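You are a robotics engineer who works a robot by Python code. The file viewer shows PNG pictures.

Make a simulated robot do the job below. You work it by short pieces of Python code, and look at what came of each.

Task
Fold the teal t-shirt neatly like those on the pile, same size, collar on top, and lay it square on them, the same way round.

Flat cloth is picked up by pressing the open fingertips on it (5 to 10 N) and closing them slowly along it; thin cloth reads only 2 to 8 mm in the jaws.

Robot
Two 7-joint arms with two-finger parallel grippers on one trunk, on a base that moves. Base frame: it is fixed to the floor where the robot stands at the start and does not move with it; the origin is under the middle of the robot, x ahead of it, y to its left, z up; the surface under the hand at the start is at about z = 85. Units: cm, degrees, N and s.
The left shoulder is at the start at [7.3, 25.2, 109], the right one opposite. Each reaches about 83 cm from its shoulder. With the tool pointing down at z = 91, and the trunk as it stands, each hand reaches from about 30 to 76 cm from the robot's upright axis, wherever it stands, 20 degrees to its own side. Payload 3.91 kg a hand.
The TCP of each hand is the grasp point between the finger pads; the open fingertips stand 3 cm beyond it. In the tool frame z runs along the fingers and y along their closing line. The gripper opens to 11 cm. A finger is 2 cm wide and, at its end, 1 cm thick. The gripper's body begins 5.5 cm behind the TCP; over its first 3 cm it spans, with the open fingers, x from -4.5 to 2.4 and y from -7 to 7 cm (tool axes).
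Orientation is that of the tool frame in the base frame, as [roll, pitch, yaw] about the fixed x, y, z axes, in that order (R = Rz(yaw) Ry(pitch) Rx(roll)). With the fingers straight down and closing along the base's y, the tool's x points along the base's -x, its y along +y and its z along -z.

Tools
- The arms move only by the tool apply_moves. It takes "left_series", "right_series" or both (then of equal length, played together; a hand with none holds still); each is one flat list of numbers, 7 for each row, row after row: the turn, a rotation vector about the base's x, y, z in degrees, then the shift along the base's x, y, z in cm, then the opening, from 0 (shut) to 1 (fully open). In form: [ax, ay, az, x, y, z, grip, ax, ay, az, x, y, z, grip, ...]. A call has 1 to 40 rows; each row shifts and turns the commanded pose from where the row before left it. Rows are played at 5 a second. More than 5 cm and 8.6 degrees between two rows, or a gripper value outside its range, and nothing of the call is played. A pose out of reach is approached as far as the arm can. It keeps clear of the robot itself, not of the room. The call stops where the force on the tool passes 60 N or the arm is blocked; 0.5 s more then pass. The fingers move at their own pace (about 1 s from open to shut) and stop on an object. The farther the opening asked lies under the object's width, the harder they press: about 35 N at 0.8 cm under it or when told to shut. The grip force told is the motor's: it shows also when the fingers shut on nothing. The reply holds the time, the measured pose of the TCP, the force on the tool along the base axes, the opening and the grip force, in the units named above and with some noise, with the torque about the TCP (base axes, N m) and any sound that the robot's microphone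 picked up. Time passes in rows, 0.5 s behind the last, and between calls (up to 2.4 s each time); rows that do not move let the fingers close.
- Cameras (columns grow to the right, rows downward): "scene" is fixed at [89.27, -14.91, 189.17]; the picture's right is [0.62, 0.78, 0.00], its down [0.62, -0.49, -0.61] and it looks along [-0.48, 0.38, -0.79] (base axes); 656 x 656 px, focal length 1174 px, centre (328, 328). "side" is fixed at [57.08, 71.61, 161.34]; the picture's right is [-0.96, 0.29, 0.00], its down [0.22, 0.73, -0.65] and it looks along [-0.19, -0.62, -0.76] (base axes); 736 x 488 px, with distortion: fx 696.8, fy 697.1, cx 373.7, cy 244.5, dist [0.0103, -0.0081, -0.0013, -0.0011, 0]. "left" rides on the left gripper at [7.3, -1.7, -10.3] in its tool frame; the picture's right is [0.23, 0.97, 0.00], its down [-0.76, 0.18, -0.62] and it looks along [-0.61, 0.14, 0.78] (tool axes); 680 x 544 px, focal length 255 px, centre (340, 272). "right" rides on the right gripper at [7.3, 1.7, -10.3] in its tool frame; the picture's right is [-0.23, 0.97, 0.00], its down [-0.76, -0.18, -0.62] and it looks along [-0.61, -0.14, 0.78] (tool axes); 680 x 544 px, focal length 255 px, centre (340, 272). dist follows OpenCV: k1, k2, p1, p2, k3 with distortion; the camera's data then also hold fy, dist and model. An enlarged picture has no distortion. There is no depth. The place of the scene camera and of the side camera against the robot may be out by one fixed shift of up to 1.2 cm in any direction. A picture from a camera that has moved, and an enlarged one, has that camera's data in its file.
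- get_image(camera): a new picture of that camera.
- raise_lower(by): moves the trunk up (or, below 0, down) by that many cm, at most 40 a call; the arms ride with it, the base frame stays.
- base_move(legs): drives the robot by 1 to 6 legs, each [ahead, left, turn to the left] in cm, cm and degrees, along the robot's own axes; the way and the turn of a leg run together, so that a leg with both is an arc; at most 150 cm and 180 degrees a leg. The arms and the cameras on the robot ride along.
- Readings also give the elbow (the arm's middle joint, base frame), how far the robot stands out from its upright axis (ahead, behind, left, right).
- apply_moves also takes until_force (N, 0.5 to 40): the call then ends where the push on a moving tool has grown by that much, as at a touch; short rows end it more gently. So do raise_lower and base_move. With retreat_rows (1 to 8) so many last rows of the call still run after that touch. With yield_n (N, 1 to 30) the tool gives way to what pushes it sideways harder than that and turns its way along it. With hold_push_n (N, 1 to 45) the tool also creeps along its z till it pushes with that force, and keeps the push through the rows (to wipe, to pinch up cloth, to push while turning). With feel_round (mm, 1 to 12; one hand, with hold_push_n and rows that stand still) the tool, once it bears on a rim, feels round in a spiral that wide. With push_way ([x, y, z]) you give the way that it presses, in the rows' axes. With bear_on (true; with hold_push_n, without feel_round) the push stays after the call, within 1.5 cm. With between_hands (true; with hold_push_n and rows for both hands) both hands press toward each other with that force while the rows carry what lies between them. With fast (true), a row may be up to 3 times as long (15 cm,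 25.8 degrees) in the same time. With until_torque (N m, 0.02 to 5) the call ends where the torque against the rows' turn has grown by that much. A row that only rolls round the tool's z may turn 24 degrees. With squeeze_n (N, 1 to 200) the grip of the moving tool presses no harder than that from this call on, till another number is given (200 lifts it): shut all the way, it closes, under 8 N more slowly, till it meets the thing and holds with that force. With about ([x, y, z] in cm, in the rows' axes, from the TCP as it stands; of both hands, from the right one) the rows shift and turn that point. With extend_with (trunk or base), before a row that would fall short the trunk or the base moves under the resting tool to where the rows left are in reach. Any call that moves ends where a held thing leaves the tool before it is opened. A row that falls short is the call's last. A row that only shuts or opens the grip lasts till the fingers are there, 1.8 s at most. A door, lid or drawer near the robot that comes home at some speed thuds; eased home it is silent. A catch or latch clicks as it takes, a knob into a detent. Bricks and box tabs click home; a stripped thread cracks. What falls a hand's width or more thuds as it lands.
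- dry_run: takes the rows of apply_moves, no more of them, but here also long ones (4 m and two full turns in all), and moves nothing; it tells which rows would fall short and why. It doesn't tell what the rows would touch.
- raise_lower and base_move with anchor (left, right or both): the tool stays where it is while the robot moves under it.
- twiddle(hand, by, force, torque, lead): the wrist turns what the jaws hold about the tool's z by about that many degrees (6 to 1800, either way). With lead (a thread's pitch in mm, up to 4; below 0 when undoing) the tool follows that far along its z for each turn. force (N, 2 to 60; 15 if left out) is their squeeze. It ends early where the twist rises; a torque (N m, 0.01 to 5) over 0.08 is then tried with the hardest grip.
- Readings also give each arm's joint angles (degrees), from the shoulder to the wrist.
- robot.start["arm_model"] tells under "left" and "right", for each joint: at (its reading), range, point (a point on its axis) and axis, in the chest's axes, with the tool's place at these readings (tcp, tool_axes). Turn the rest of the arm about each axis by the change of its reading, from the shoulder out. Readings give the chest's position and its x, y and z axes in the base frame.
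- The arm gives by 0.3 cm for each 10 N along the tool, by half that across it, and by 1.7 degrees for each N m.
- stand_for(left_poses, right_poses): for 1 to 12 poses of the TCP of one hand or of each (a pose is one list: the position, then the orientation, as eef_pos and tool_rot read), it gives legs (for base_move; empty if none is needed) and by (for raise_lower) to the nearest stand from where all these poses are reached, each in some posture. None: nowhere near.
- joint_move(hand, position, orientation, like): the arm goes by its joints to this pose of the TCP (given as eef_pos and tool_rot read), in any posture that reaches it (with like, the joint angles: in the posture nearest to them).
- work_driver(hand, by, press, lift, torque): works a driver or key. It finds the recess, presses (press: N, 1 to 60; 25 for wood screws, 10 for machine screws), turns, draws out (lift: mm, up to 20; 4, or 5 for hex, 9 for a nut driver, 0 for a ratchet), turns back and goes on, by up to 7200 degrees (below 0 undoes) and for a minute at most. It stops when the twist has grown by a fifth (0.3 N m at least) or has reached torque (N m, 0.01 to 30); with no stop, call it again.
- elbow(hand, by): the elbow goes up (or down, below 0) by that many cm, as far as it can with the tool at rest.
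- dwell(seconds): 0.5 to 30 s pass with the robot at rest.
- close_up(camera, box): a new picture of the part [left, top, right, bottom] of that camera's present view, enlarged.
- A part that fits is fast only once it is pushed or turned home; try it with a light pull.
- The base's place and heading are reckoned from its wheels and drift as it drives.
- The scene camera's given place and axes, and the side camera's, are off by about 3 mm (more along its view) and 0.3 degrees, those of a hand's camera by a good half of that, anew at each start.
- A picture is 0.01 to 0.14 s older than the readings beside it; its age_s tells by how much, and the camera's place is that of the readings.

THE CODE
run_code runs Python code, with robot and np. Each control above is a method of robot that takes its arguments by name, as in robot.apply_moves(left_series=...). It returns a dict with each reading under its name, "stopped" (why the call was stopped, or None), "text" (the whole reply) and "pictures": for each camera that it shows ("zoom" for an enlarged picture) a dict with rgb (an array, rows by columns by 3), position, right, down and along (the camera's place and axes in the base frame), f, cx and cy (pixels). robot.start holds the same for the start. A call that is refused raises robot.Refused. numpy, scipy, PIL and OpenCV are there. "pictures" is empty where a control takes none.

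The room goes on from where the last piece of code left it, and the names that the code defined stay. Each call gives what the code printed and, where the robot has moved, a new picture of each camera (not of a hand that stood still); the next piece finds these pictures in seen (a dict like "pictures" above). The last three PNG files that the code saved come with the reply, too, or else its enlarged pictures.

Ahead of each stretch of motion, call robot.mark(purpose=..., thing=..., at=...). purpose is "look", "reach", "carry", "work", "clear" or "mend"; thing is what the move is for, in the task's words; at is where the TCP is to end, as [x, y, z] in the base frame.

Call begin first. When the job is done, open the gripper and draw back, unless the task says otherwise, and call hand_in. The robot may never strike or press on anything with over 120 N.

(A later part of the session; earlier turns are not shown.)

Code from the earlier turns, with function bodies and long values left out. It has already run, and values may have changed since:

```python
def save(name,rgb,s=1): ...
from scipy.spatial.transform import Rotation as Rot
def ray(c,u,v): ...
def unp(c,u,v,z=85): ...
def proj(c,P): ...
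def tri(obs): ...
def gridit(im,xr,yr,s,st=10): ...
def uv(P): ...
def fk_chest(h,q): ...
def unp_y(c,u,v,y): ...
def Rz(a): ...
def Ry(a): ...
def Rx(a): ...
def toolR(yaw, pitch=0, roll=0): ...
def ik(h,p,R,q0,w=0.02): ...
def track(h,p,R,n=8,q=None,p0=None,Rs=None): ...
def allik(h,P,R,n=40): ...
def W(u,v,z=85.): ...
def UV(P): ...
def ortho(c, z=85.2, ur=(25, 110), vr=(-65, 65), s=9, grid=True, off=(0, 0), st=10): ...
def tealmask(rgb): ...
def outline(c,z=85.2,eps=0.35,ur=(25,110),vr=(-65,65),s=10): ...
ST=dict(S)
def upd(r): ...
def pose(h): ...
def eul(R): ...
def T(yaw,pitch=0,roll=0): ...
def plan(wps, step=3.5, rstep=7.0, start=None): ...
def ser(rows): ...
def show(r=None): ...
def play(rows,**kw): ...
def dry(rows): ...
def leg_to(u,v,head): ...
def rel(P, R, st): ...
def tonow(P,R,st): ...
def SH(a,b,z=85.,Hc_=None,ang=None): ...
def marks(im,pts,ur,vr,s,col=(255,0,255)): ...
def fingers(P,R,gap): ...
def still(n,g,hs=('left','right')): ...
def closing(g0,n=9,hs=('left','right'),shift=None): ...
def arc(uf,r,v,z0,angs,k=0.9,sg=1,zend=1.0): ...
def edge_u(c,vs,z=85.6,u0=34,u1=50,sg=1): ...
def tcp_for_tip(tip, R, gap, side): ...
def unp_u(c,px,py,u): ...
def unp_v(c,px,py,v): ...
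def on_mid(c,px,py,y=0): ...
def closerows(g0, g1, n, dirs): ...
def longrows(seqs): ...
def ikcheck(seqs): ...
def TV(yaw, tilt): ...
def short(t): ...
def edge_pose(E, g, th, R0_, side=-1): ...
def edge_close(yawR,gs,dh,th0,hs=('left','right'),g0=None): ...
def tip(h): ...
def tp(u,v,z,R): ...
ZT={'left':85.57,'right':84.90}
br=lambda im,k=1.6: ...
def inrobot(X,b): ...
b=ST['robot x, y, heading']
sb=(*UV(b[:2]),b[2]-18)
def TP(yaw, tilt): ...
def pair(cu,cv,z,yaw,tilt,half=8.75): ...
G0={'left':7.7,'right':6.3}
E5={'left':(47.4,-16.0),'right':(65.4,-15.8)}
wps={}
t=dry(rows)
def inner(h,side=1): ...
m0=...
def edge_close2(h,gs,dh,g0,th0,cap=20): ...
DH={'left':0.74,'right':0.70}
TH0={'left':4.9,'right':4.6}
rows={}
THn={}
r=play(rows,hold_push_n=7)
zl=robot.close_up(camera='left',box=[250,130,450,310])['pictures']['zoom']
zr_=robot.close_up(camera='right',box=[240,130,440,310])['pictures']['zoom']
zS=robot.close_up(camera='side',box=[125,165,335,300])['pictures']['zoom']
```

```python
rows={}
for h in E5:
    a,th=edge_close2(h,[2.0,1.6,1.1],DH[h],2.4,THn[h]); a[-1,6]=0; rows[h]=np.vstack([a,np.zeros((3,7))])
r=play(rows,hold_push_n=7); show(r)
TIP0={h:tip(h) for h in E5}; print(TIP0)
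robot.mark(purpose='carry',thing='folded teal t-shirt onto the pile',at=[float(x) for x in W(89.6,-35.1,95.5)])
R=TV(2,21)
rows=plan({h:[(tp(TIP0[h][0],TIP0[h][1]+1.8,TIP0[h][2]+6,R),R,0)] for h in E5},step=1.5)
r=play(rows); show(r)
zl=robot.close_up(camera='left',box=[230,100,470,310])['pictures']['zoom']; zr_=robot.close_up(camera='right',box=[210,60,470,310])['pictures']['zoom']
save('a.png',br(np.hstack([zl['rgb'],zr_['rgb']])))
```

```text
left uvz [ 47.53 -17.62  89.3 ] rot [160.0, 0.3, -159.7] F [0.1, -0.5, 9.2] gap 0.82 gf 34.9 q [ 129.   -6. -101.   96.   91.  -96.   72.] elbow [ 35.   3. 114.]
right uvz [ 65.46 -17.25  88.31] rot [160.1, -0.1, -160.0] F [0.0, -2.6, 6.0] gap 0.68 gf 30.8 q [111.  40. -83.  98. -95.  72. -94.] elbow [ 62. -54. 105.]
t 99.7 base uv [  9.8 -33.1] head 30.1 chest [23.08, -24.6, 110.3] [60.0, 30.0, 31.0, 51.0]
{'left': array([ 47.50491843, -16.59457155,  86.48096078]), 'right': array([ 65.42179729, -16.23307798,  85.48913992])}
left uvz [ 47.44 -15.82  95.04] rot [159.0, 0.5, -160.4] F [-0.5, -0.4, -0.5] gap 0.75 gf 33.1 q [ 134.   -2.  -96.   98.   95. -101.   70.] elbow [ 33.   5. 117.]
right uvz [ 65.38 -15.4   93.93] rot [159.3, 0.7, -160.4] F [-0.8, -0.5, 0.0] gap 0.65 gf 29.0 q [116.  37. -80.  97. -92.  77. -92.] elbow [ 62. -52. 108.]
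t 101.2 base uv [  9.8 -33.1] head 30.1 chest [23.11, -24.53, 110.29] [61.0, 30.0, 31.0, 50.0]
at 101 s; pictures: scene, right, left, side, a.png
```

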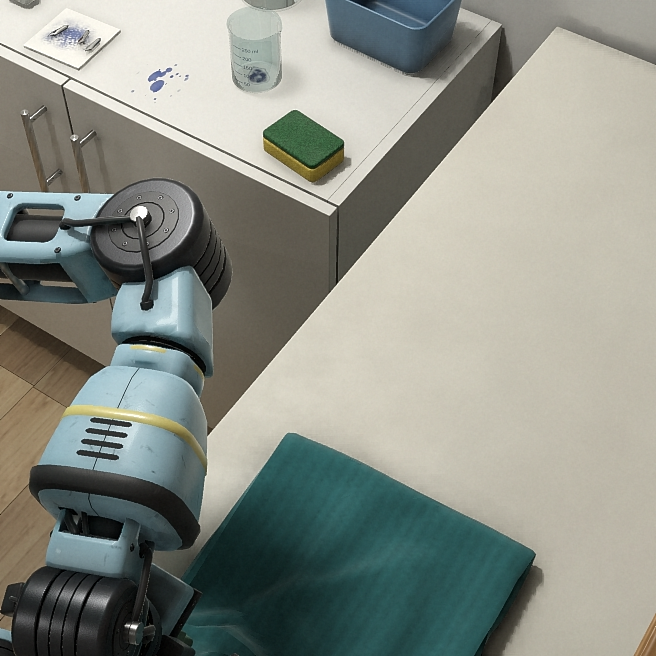

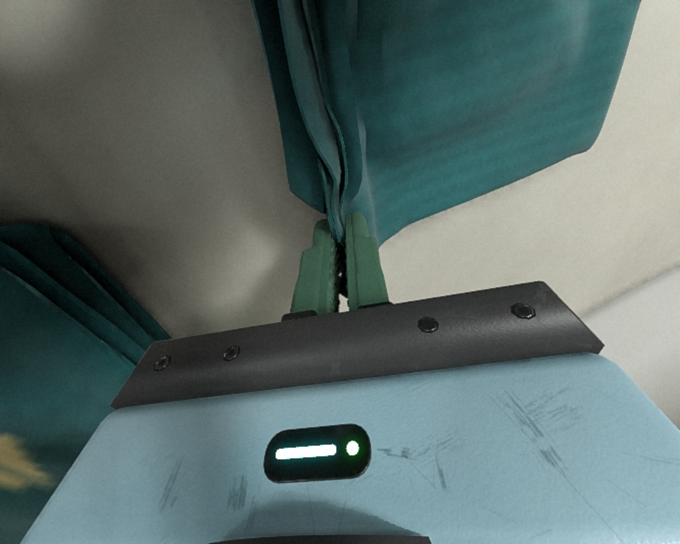

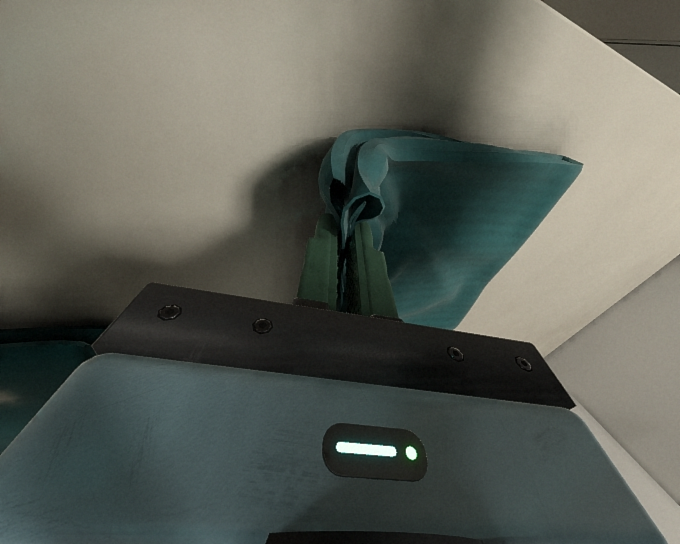

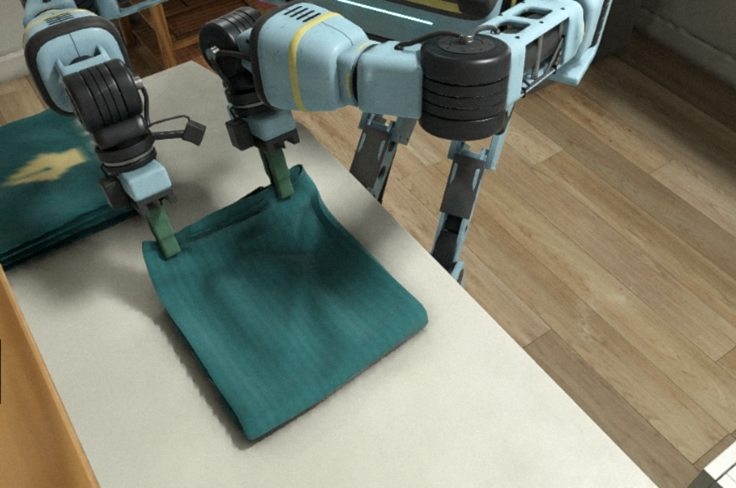

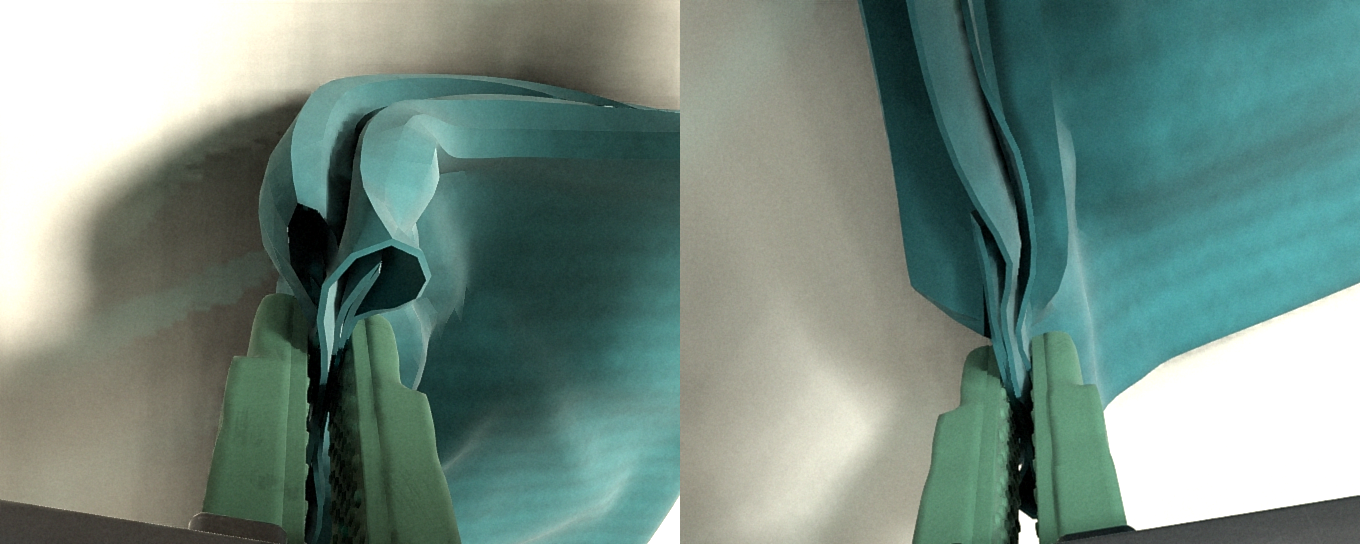

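```python
HALF=8.96
sc_=(10.5,-42.5,0)
b=ST['robot x, y, heading']; sb=(*UV(b[:2]),b[2]-18)
c=np.array(sb[:2])+(Rz(sb[2])@[58.0-sc_[0],-1.35,0])[:2]; print(c)
wps={'left':[],'right':[]}
for a in [(56,-11.5,100,1.5,21),(55.3,-9,109,0,23),(54,-8.5,117,-14,25),(52.8,-9.5,121,-38,27),(c[0],c[1],122,-90+sb[2],28)]:
    l,r_=pair(*a,half=HALF); wps['left'].append((*l,0)); wps['right'].append((*r_,0))
rows=plan(wps,step=2.4,rstep=4.5); t=dry(rows); print(len(rows['left']),t)
if 'short' not in t:
    r=play(rows); show(r)
```

```text
[ 51.59570473 -10.47332617]
22 every row is in reach
left uvz [ 45.93  -3.33 124.9 ] rot [152.4, 0.1, 138.3] F [-1.0, -0.6, -0.6] gap 0.75 gf 33.6 q [ 156.   22.  -76.   95.  100. -107.  -15.] elbow [ 20.  13. 129.]
right uvz [ 54.91 -19.   124.32] rot [151.8, 0.0, 138.3] F [-0.2, -0.1, -1.0] gap 0.61 gf 28.7 q [156.  27. -76.  99. -80. 106. -16.] elbow [ 56. -50. 128.]
t 106.3 base uv [  9.8 -33.1] head 30.1 chest [23.11, -24.51, 110.33] [49.0, 30.0, 42.0, 44.0]
at 106 s; pictures: scene, right, left, side
```

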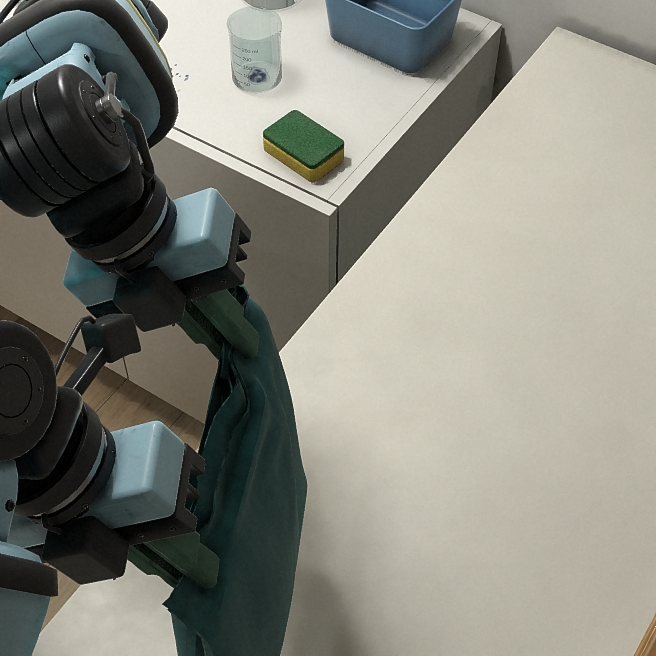

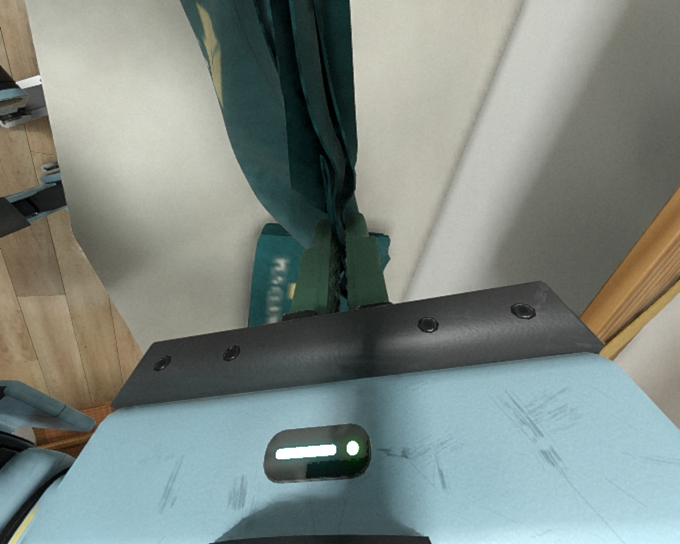

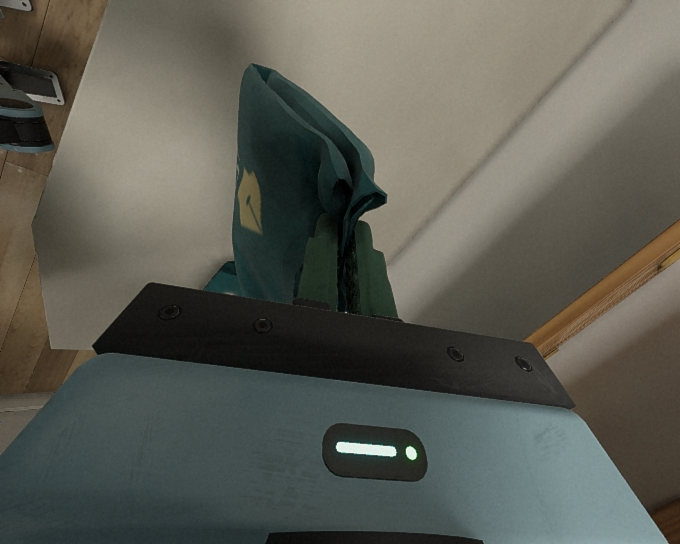

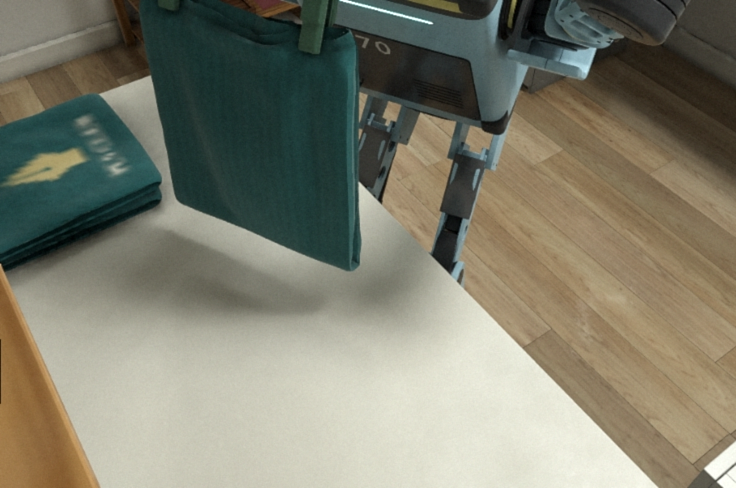

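```python
X,e=tri([(seen['side'],354,269),(seen['left'],255,65)]); print('tail corner',np.round(UV(X),1),e, tip('left'))
if X[2]>90.3:
    r=upd(robot.base_move(legs=[leg_to(*sc_)])); show(r)
    print(tip('left'),tip('right'))
```

```text
tail corner [46.6  2.9 91.3] [0.02, 0.02] [ 47.13255858  -2.62876578 122.24139331]
left uvz [ 56.75 -35.72 124.9 ] rot [152.4, 0.1, 107.2] F [-1.0, 0.0, -0.6] gap 0.75 gf 33.1 q [ 156.   22.  -76.   95.  100. -107.  -15.] elbow [ 44.  -8. 129.]
right uvz [ 56.37 -53.71 124.33] rot [151.8, 0.0, 107.1] F [-0.2, -0.5, -0.5] gap 0.61 gf 28.4 q [156.  27. -76.  99. -80. 106. -16.] elbow [ 41. -81. 128.]
t 109.5 base uv [ 10.2 -42.5] head -1.1 chest [28.13, -35.58, 110.33] [49.0, 30.0, 42.0, 44.0]
[ 58.14072274 -35.73909893 122.24139331] [ 57.78964338 -53.73091303 121.68608964]
at 110 s; pictures: scene, right, left, side
```

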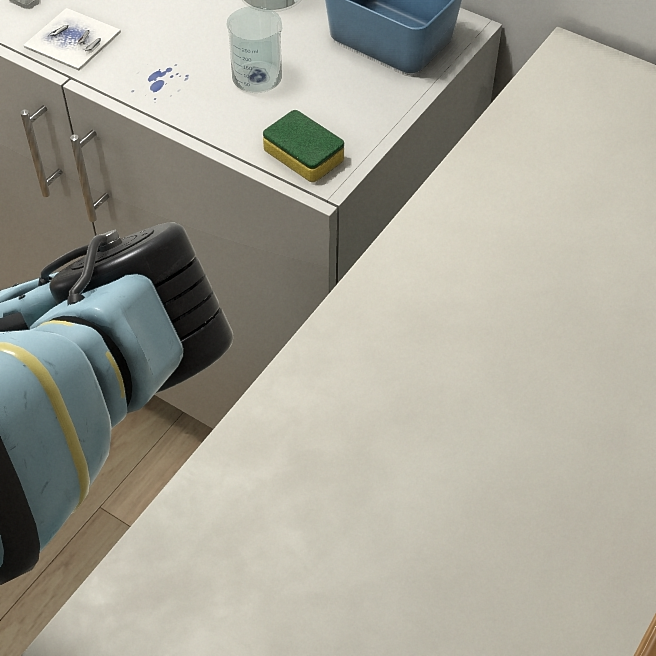

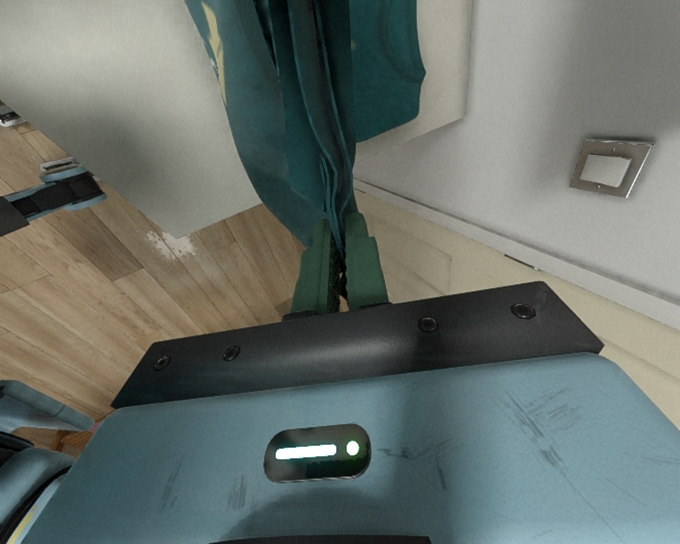

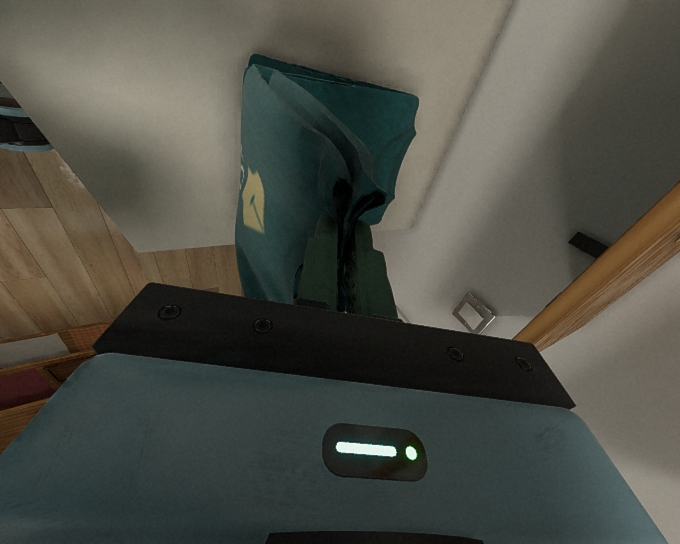

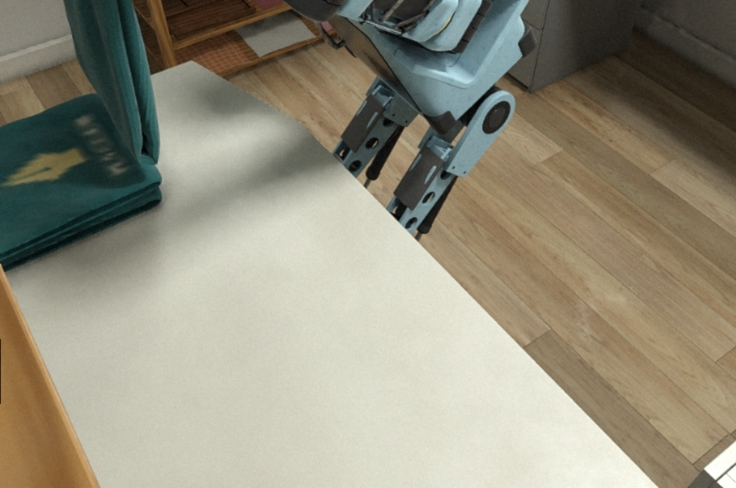

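```python
PO={k:v for k,v in seen.items()}
zl=robot.close_up(camera='left',box=[220,30,440,240])['pictures']['zoom']; zr_=robot.close_up(camera='right',box=[300,0,480,170])['pictures']['zoom']
zS=robot.close_up(camera='side',box=[40,50,220,220])['pictures']['zoom']
save('a.png',br(np.hstack([ortho(zl,88.7,(52,100),(-62,-24),16,st=5),ortho(zr_,88.0,(52,100),(-62,-24),16,st=5)])))
save('b.png',br(zS['rgb'],1.3),1.5); save('c.png',br(zl['rgb'],1.8),1.5)
print('table edge left cam',[np.round(UV(unp(PO['left'],*p,85.57)),1) for p in [(2,86),(48,150),(137,251),(235,244),(413,228),(516,2)]])
print('table edge right cam',[np.round(UV(unp(PO['right'],*p,84.9)),1) for p in [(2,101),(180,237),(260,204),(464,118)]])
```

```text
table edge left cam [array([ 34.7, -38.2,  85.6]), array([ 36. , -44.8,  85.6]), array([ 41.5, -61.6,  85.6]), array([ 58.1, -61.9,  85.6]), array([109.6, -61.5,  85.6]), array([109.8, -12.2,  85.6])]
table edge right cam [array([ 35.9, -40.1,  84.9]), array([ 42.6, -62.3,  84.9]), array([ 57.5, -62.5,  84.9]), array([109.6, -62.9,  84.9])]
at 110 s; pictures: a.png, b.png, c.png
```

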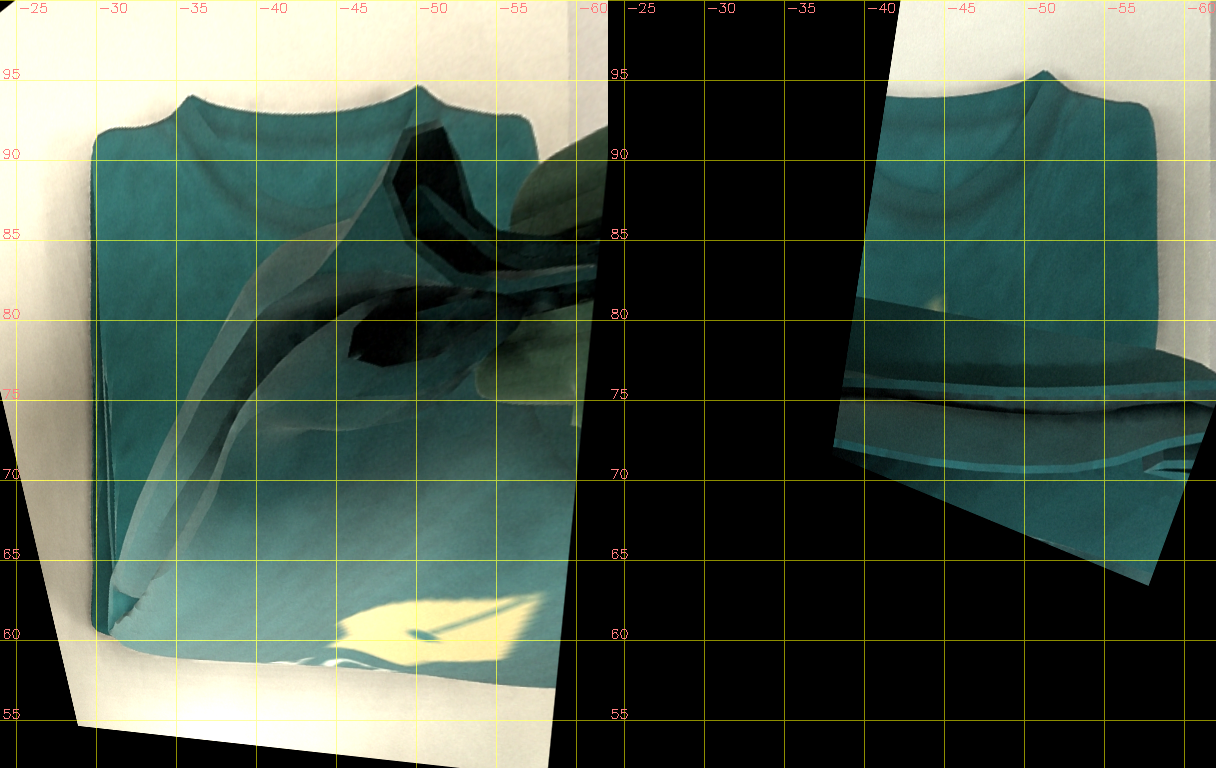

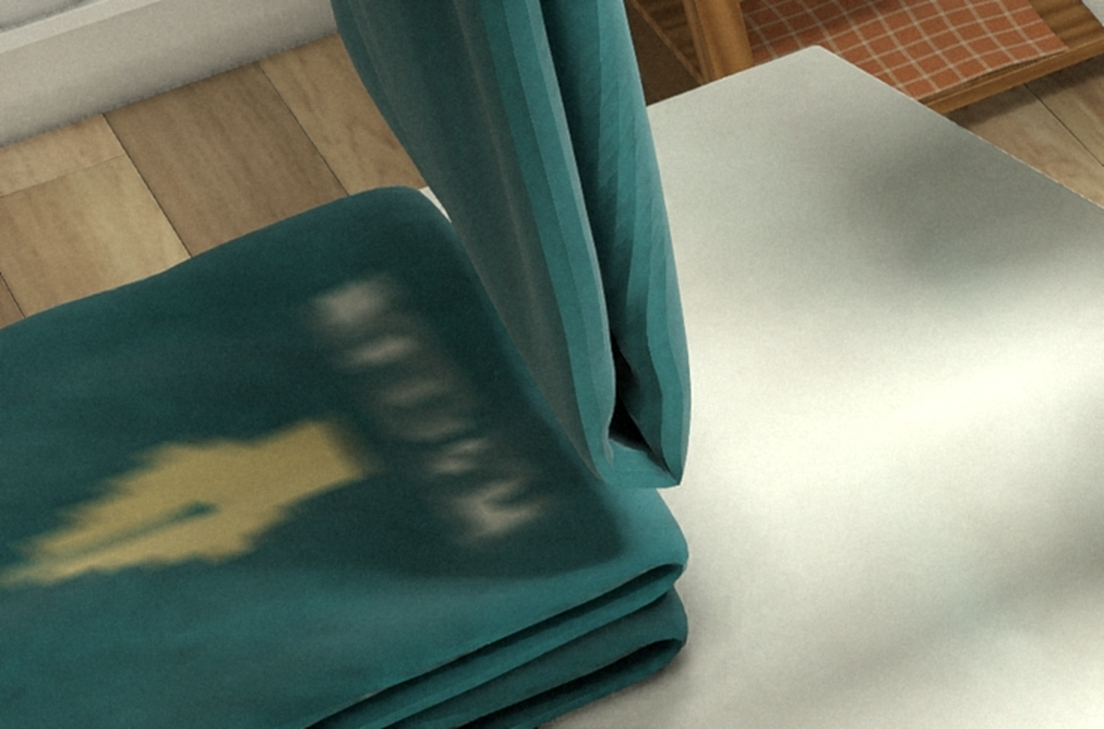

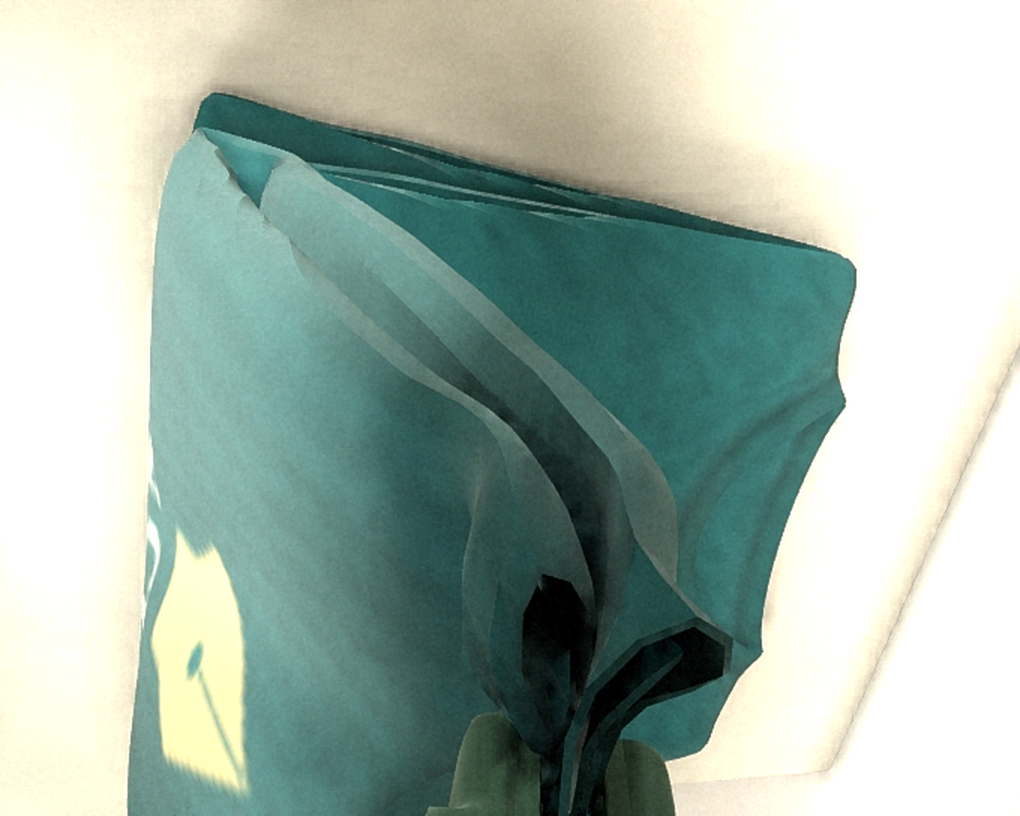

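```python
VC=-44.3; ZP=89.2
wps={'left':[],'right':[]}
for u,hh,tl in [(60.3,32.3,28),(62,30.2,28),(66.8,25,28),(73.3,20,28)]:
    l,r_=pair(u,VC,ZP+hh,-90,tl,half=HALF); wps['left'].append((*l,0)); wps['right'].append((*r_,0))
rows=plan(wps,step=1.7,rstep=4.5); t=dry(rows); print(len(rows['left']),t)
if 'short' not in t:
    r=play(rows); show(r); print(tip('left'),tip('right'))
    zS=robot.close_up(camera='side',box=[0,50,220,280])['pictures']['zoom']; save('b.png',br(zS['rgb'],1.3),1.5)
```

```text
13 every row is in reach
left uvz [ 71.88 -35.34 112.15] rot [152.0, 0.0, 108.0] F [-1.4, 0.5, -0.1] gap 0.75 gf 32.8 q [140.  20. -85.  82.  82. -92. -27.] elbow [ 48.  -9. 121.]
right uvz [ 71.82 -53.28 111.49] rot [151.9, 0.5, 108.3] F [-0.1, -0.5, -0.5] gap 0.61 gf 28.2 q [139.  22. -85.  84. -98.  90. -31.] elbow [ 47. -78. 120.]
t 113.1 base uv [ 10.2 -42.5] head -1.1 chest [28.1, -35.57, 110.4] [64.0, 30.0, 41.0, 42.0]
[ 73.28538156 -35.3409116  109.50115722] [ 73.23339408 -53.29715501 108.84372017]
at 113 s; pictures: scene, right, left, side, b.png
```

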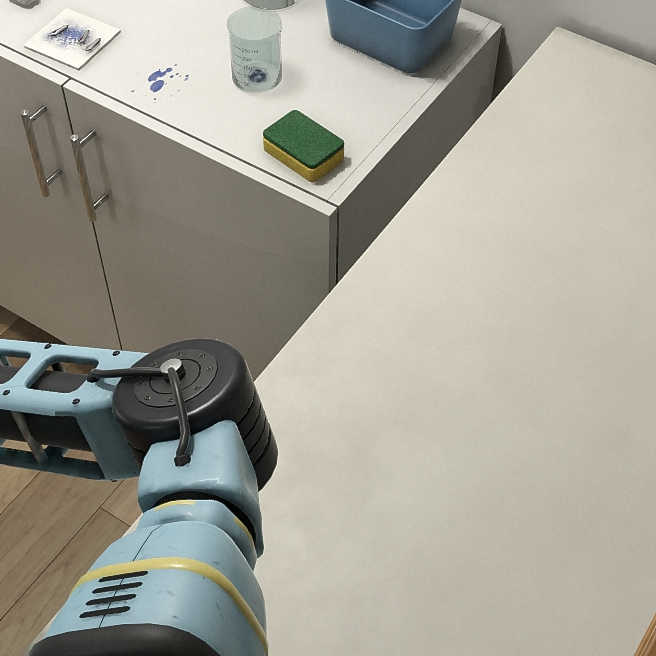

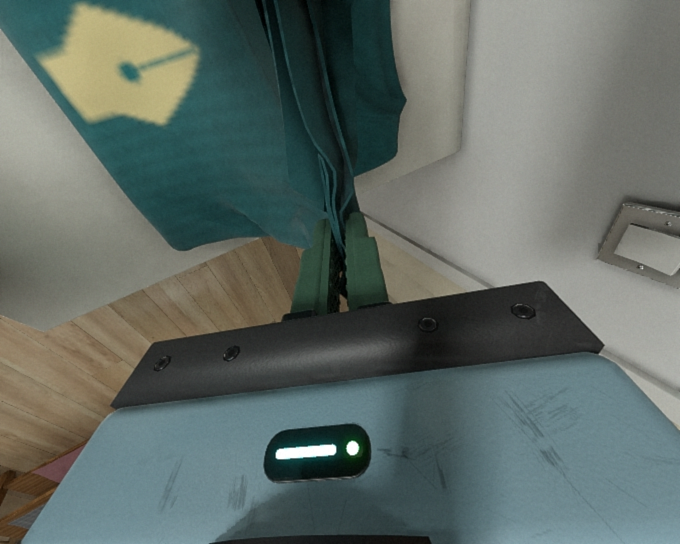

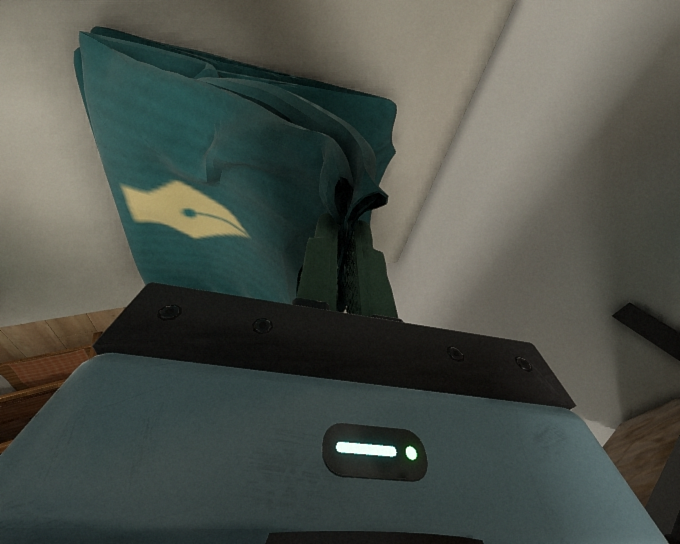

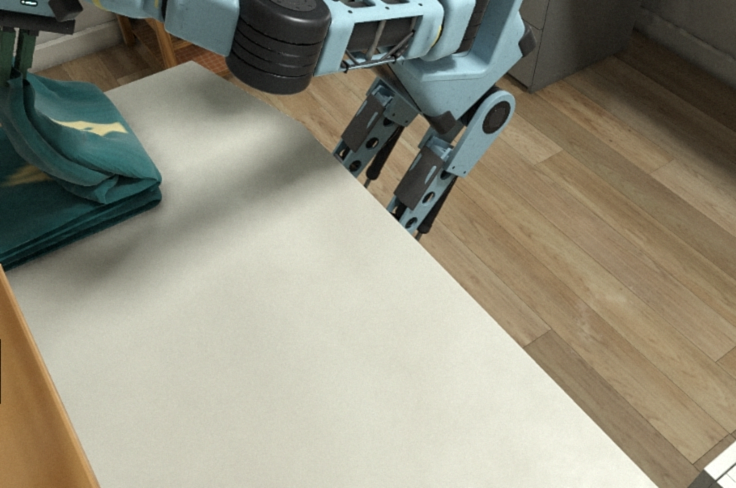

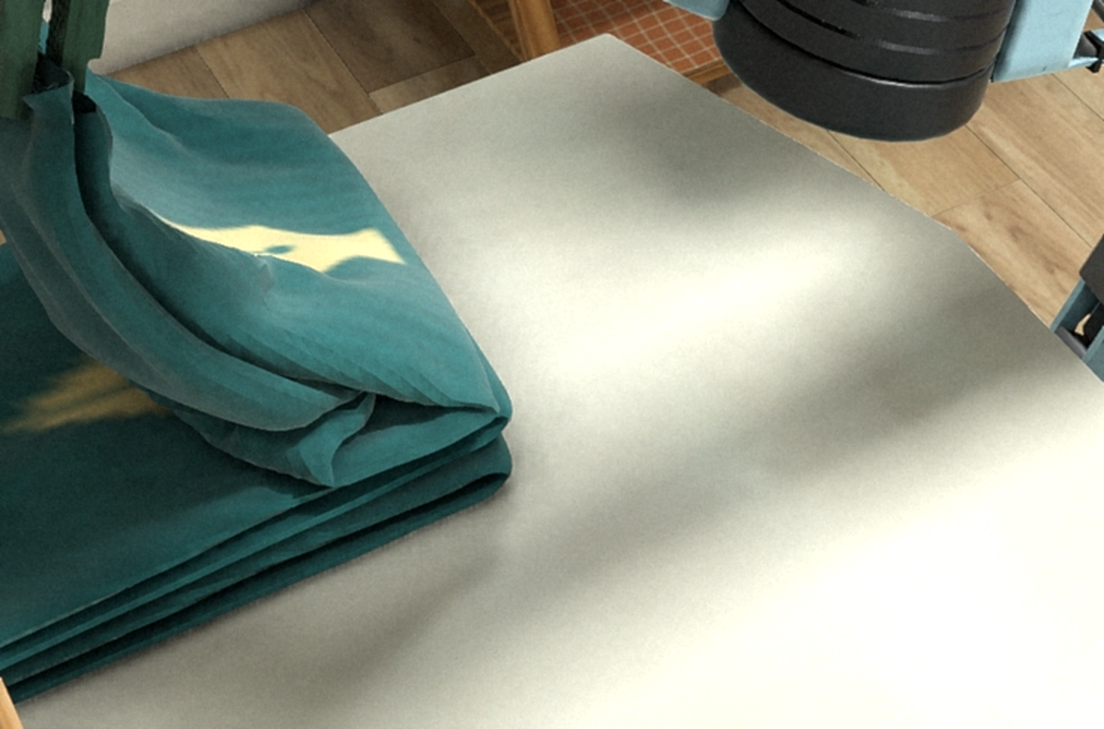

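```python
robot.mark(purpose='mend',thing='folded teal t-shirt: lift to undo the tucked fold end',at=[float(x) for x in W(56,-35.3,125)])
wps={'left':[],'right':[]}
for u,hh,tl in [(68,26.5,28),(63,32.5,28),(57.6,33,26)]:
    l,r_=pair(u,VC,ZP+hh,-90,tl,half=HALF); wps['left'].append((*l,0)); wps['right'].append((*r_,0))
rows=plan(wps,step=2.0,rstep=4.5); t=dry(rows); print(len(rows['left']),t)
if 'short' not in t:
    r=play(rows); show(r); print(tip('left'),tip('right'))
    zS=robot.close_up(camera='side',box=[0,0,220,260])['pictures']['zoom']; save('b.png',br(zS['rgb'],1.3),1.5)
    zl=robot.close_up(camera='left',box=[200,30,440,320])['pictures']['zoom']; save('c.png',br(zl['rgb'],1.8),1.5)
```

```text
11 every row is in reach
left uvz [ 56.25 -35.26 125.22] rot [154.0, 0.0, 108.0] F [-1.4, 0.4, -0.5] gap 0.75 gf 33.1 q [ 156.   22.  -74.   94.  100. -109.  -14.] elbow [ 44.  -8. 129.]
right uvz [ 56.34 -53.23 124.58] rot [153.9, -0.2, 107.9] F [0.0, 0.3, -0.7] gap 0.61 gf 28.2 q [155.  26. -74.  97. -80. 108. -17.] elbow [ 42. -80. 128.]
t 116.0 base uv [ 10.2 -42.5] head -1.1 chest [28.11, -35.56, 110.44] [49.0, 30.0, 42.0, 44.0]
[ 57.56301807 -35.25716701 122.52361786] [ 57.6567752  -53.22745701 121.88593369]
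at 117 s; pictures: scene, right, left, side, b.png, c.png
```

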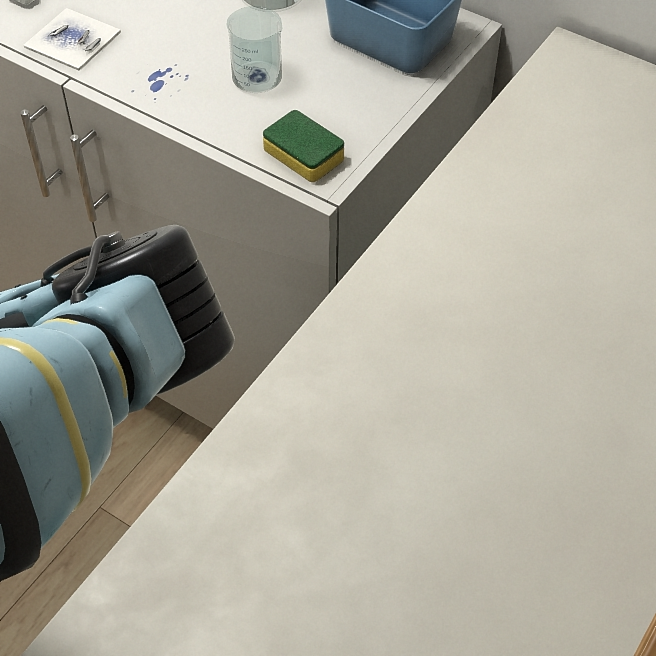

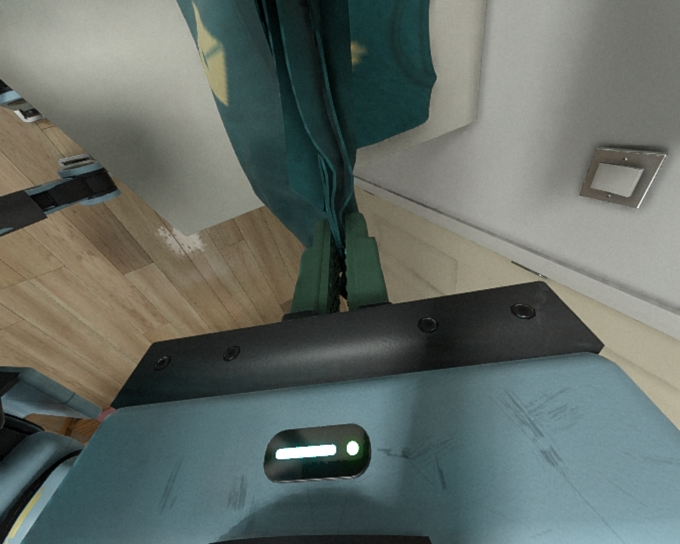

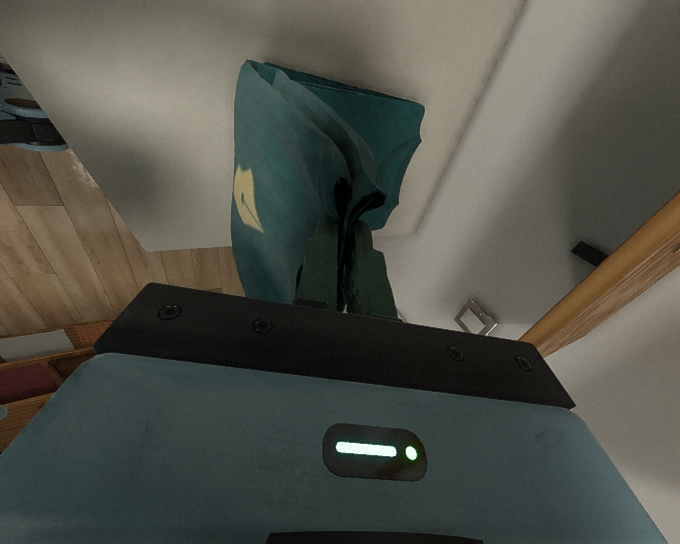

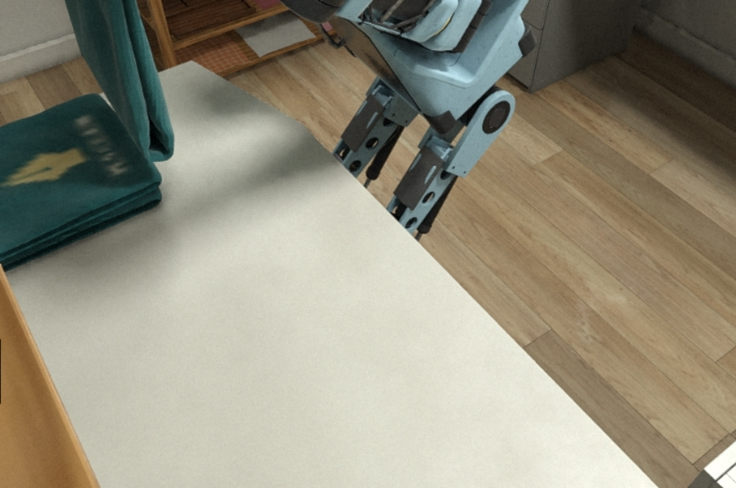

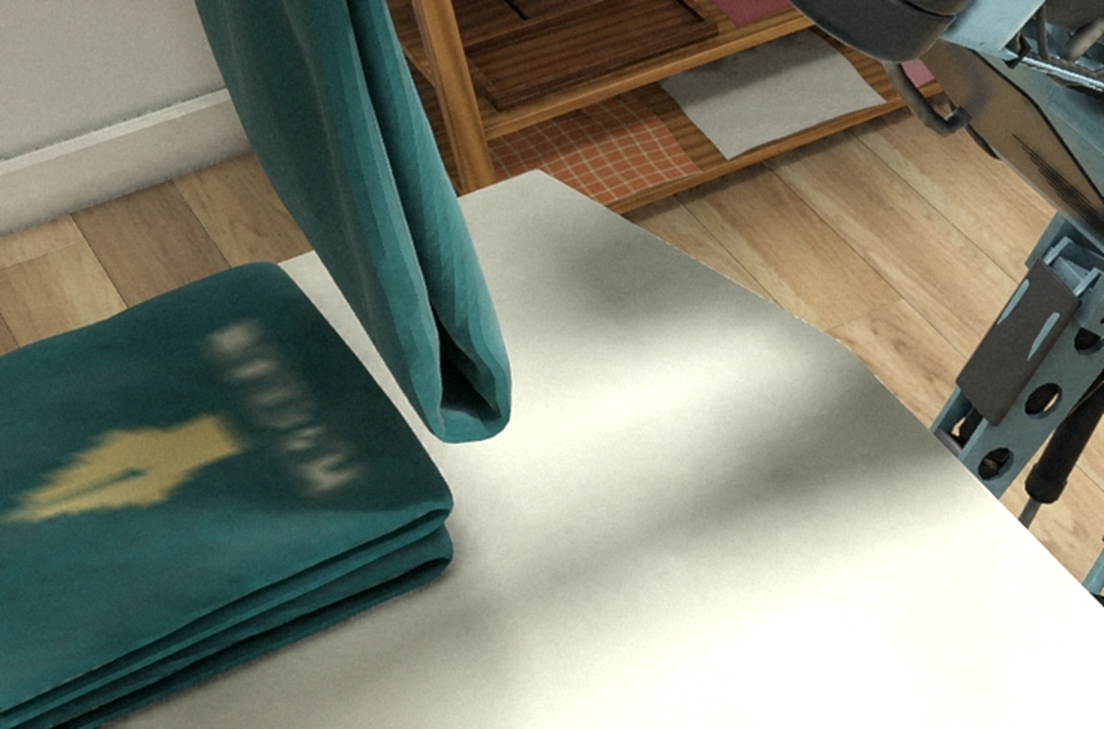

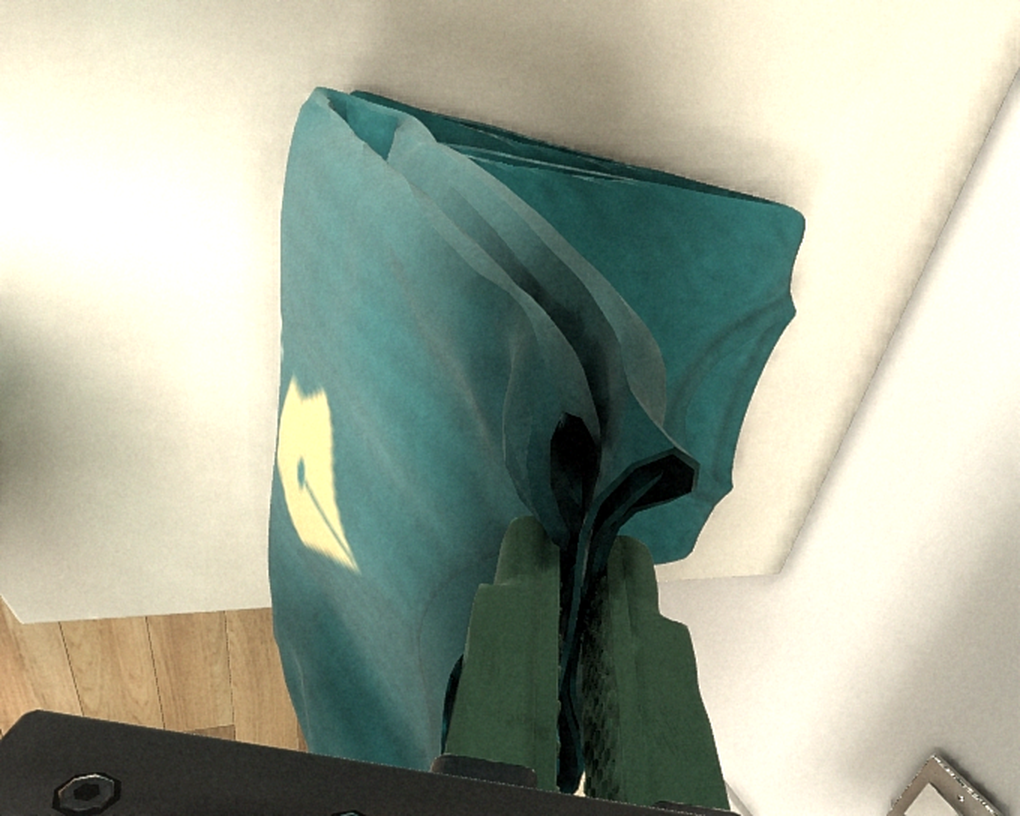

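```python
robot.mark(purpose='carry',thing='folded teal t-shirt onto the pile',at=[float(x) for x in W(88.5,-35.3,95.5)])
wps={'left':[],'right':[]}
for u,hh,tl in [(57.8,29.3,26),(60,28.6,26),(65,28.3,27),(70.5,26.6,28)]:
    l,r_=pair(u,VC,ZP+hh,-90,tl,half=HALF); wps['left'].append((*l,0)); wps['right'].append((*r_,0))
rows=plan(wps,step=1.3,rstep=4.5); t=dry(rows); print(len(rows['left']),t)
if 'short' not in t:
    r=play(rows); show(r); print(tip('left'),tip('right'))
    zS=robot.close_up(camera='side',box=[0,0,220,260])['pictures']['zoom']; save('b.png',br(zS['rgb'],1.3),1.5)
```

```text
13 every row is in reach
left uvz [ 69.19 -35.33 118.79] rot [151.7, 0.1, 108.2] F [-1.6, 0.5, -0.7] gap 0.75 gf 32.3 q [147.  19. -82.  80.  87. -97. -28.] elbow [ 47. -10. 124.]
right uvz [ 69.12 -53.24 118.14] rot [152.5, -0.3, 107.9] F [-0.3, -0.1, -0.8] gap 0.61 gf 28.6 q [146.  22. -82.  82. -93.  96. -31.] elbow [ 46. -78. 123.]
t 120.0 base uv [ 10.2 -42.5] head -1.1 chest [28.13, -35.56, 110.28] [62.0, 30.0, 40.0, 42.0]
[ 70.61114031 -35.32933995 116.14857196] [ 70.5076757  -53.22401566 115.47900398]
at 120 s; pictures: scene, right, left, side, b.png
```

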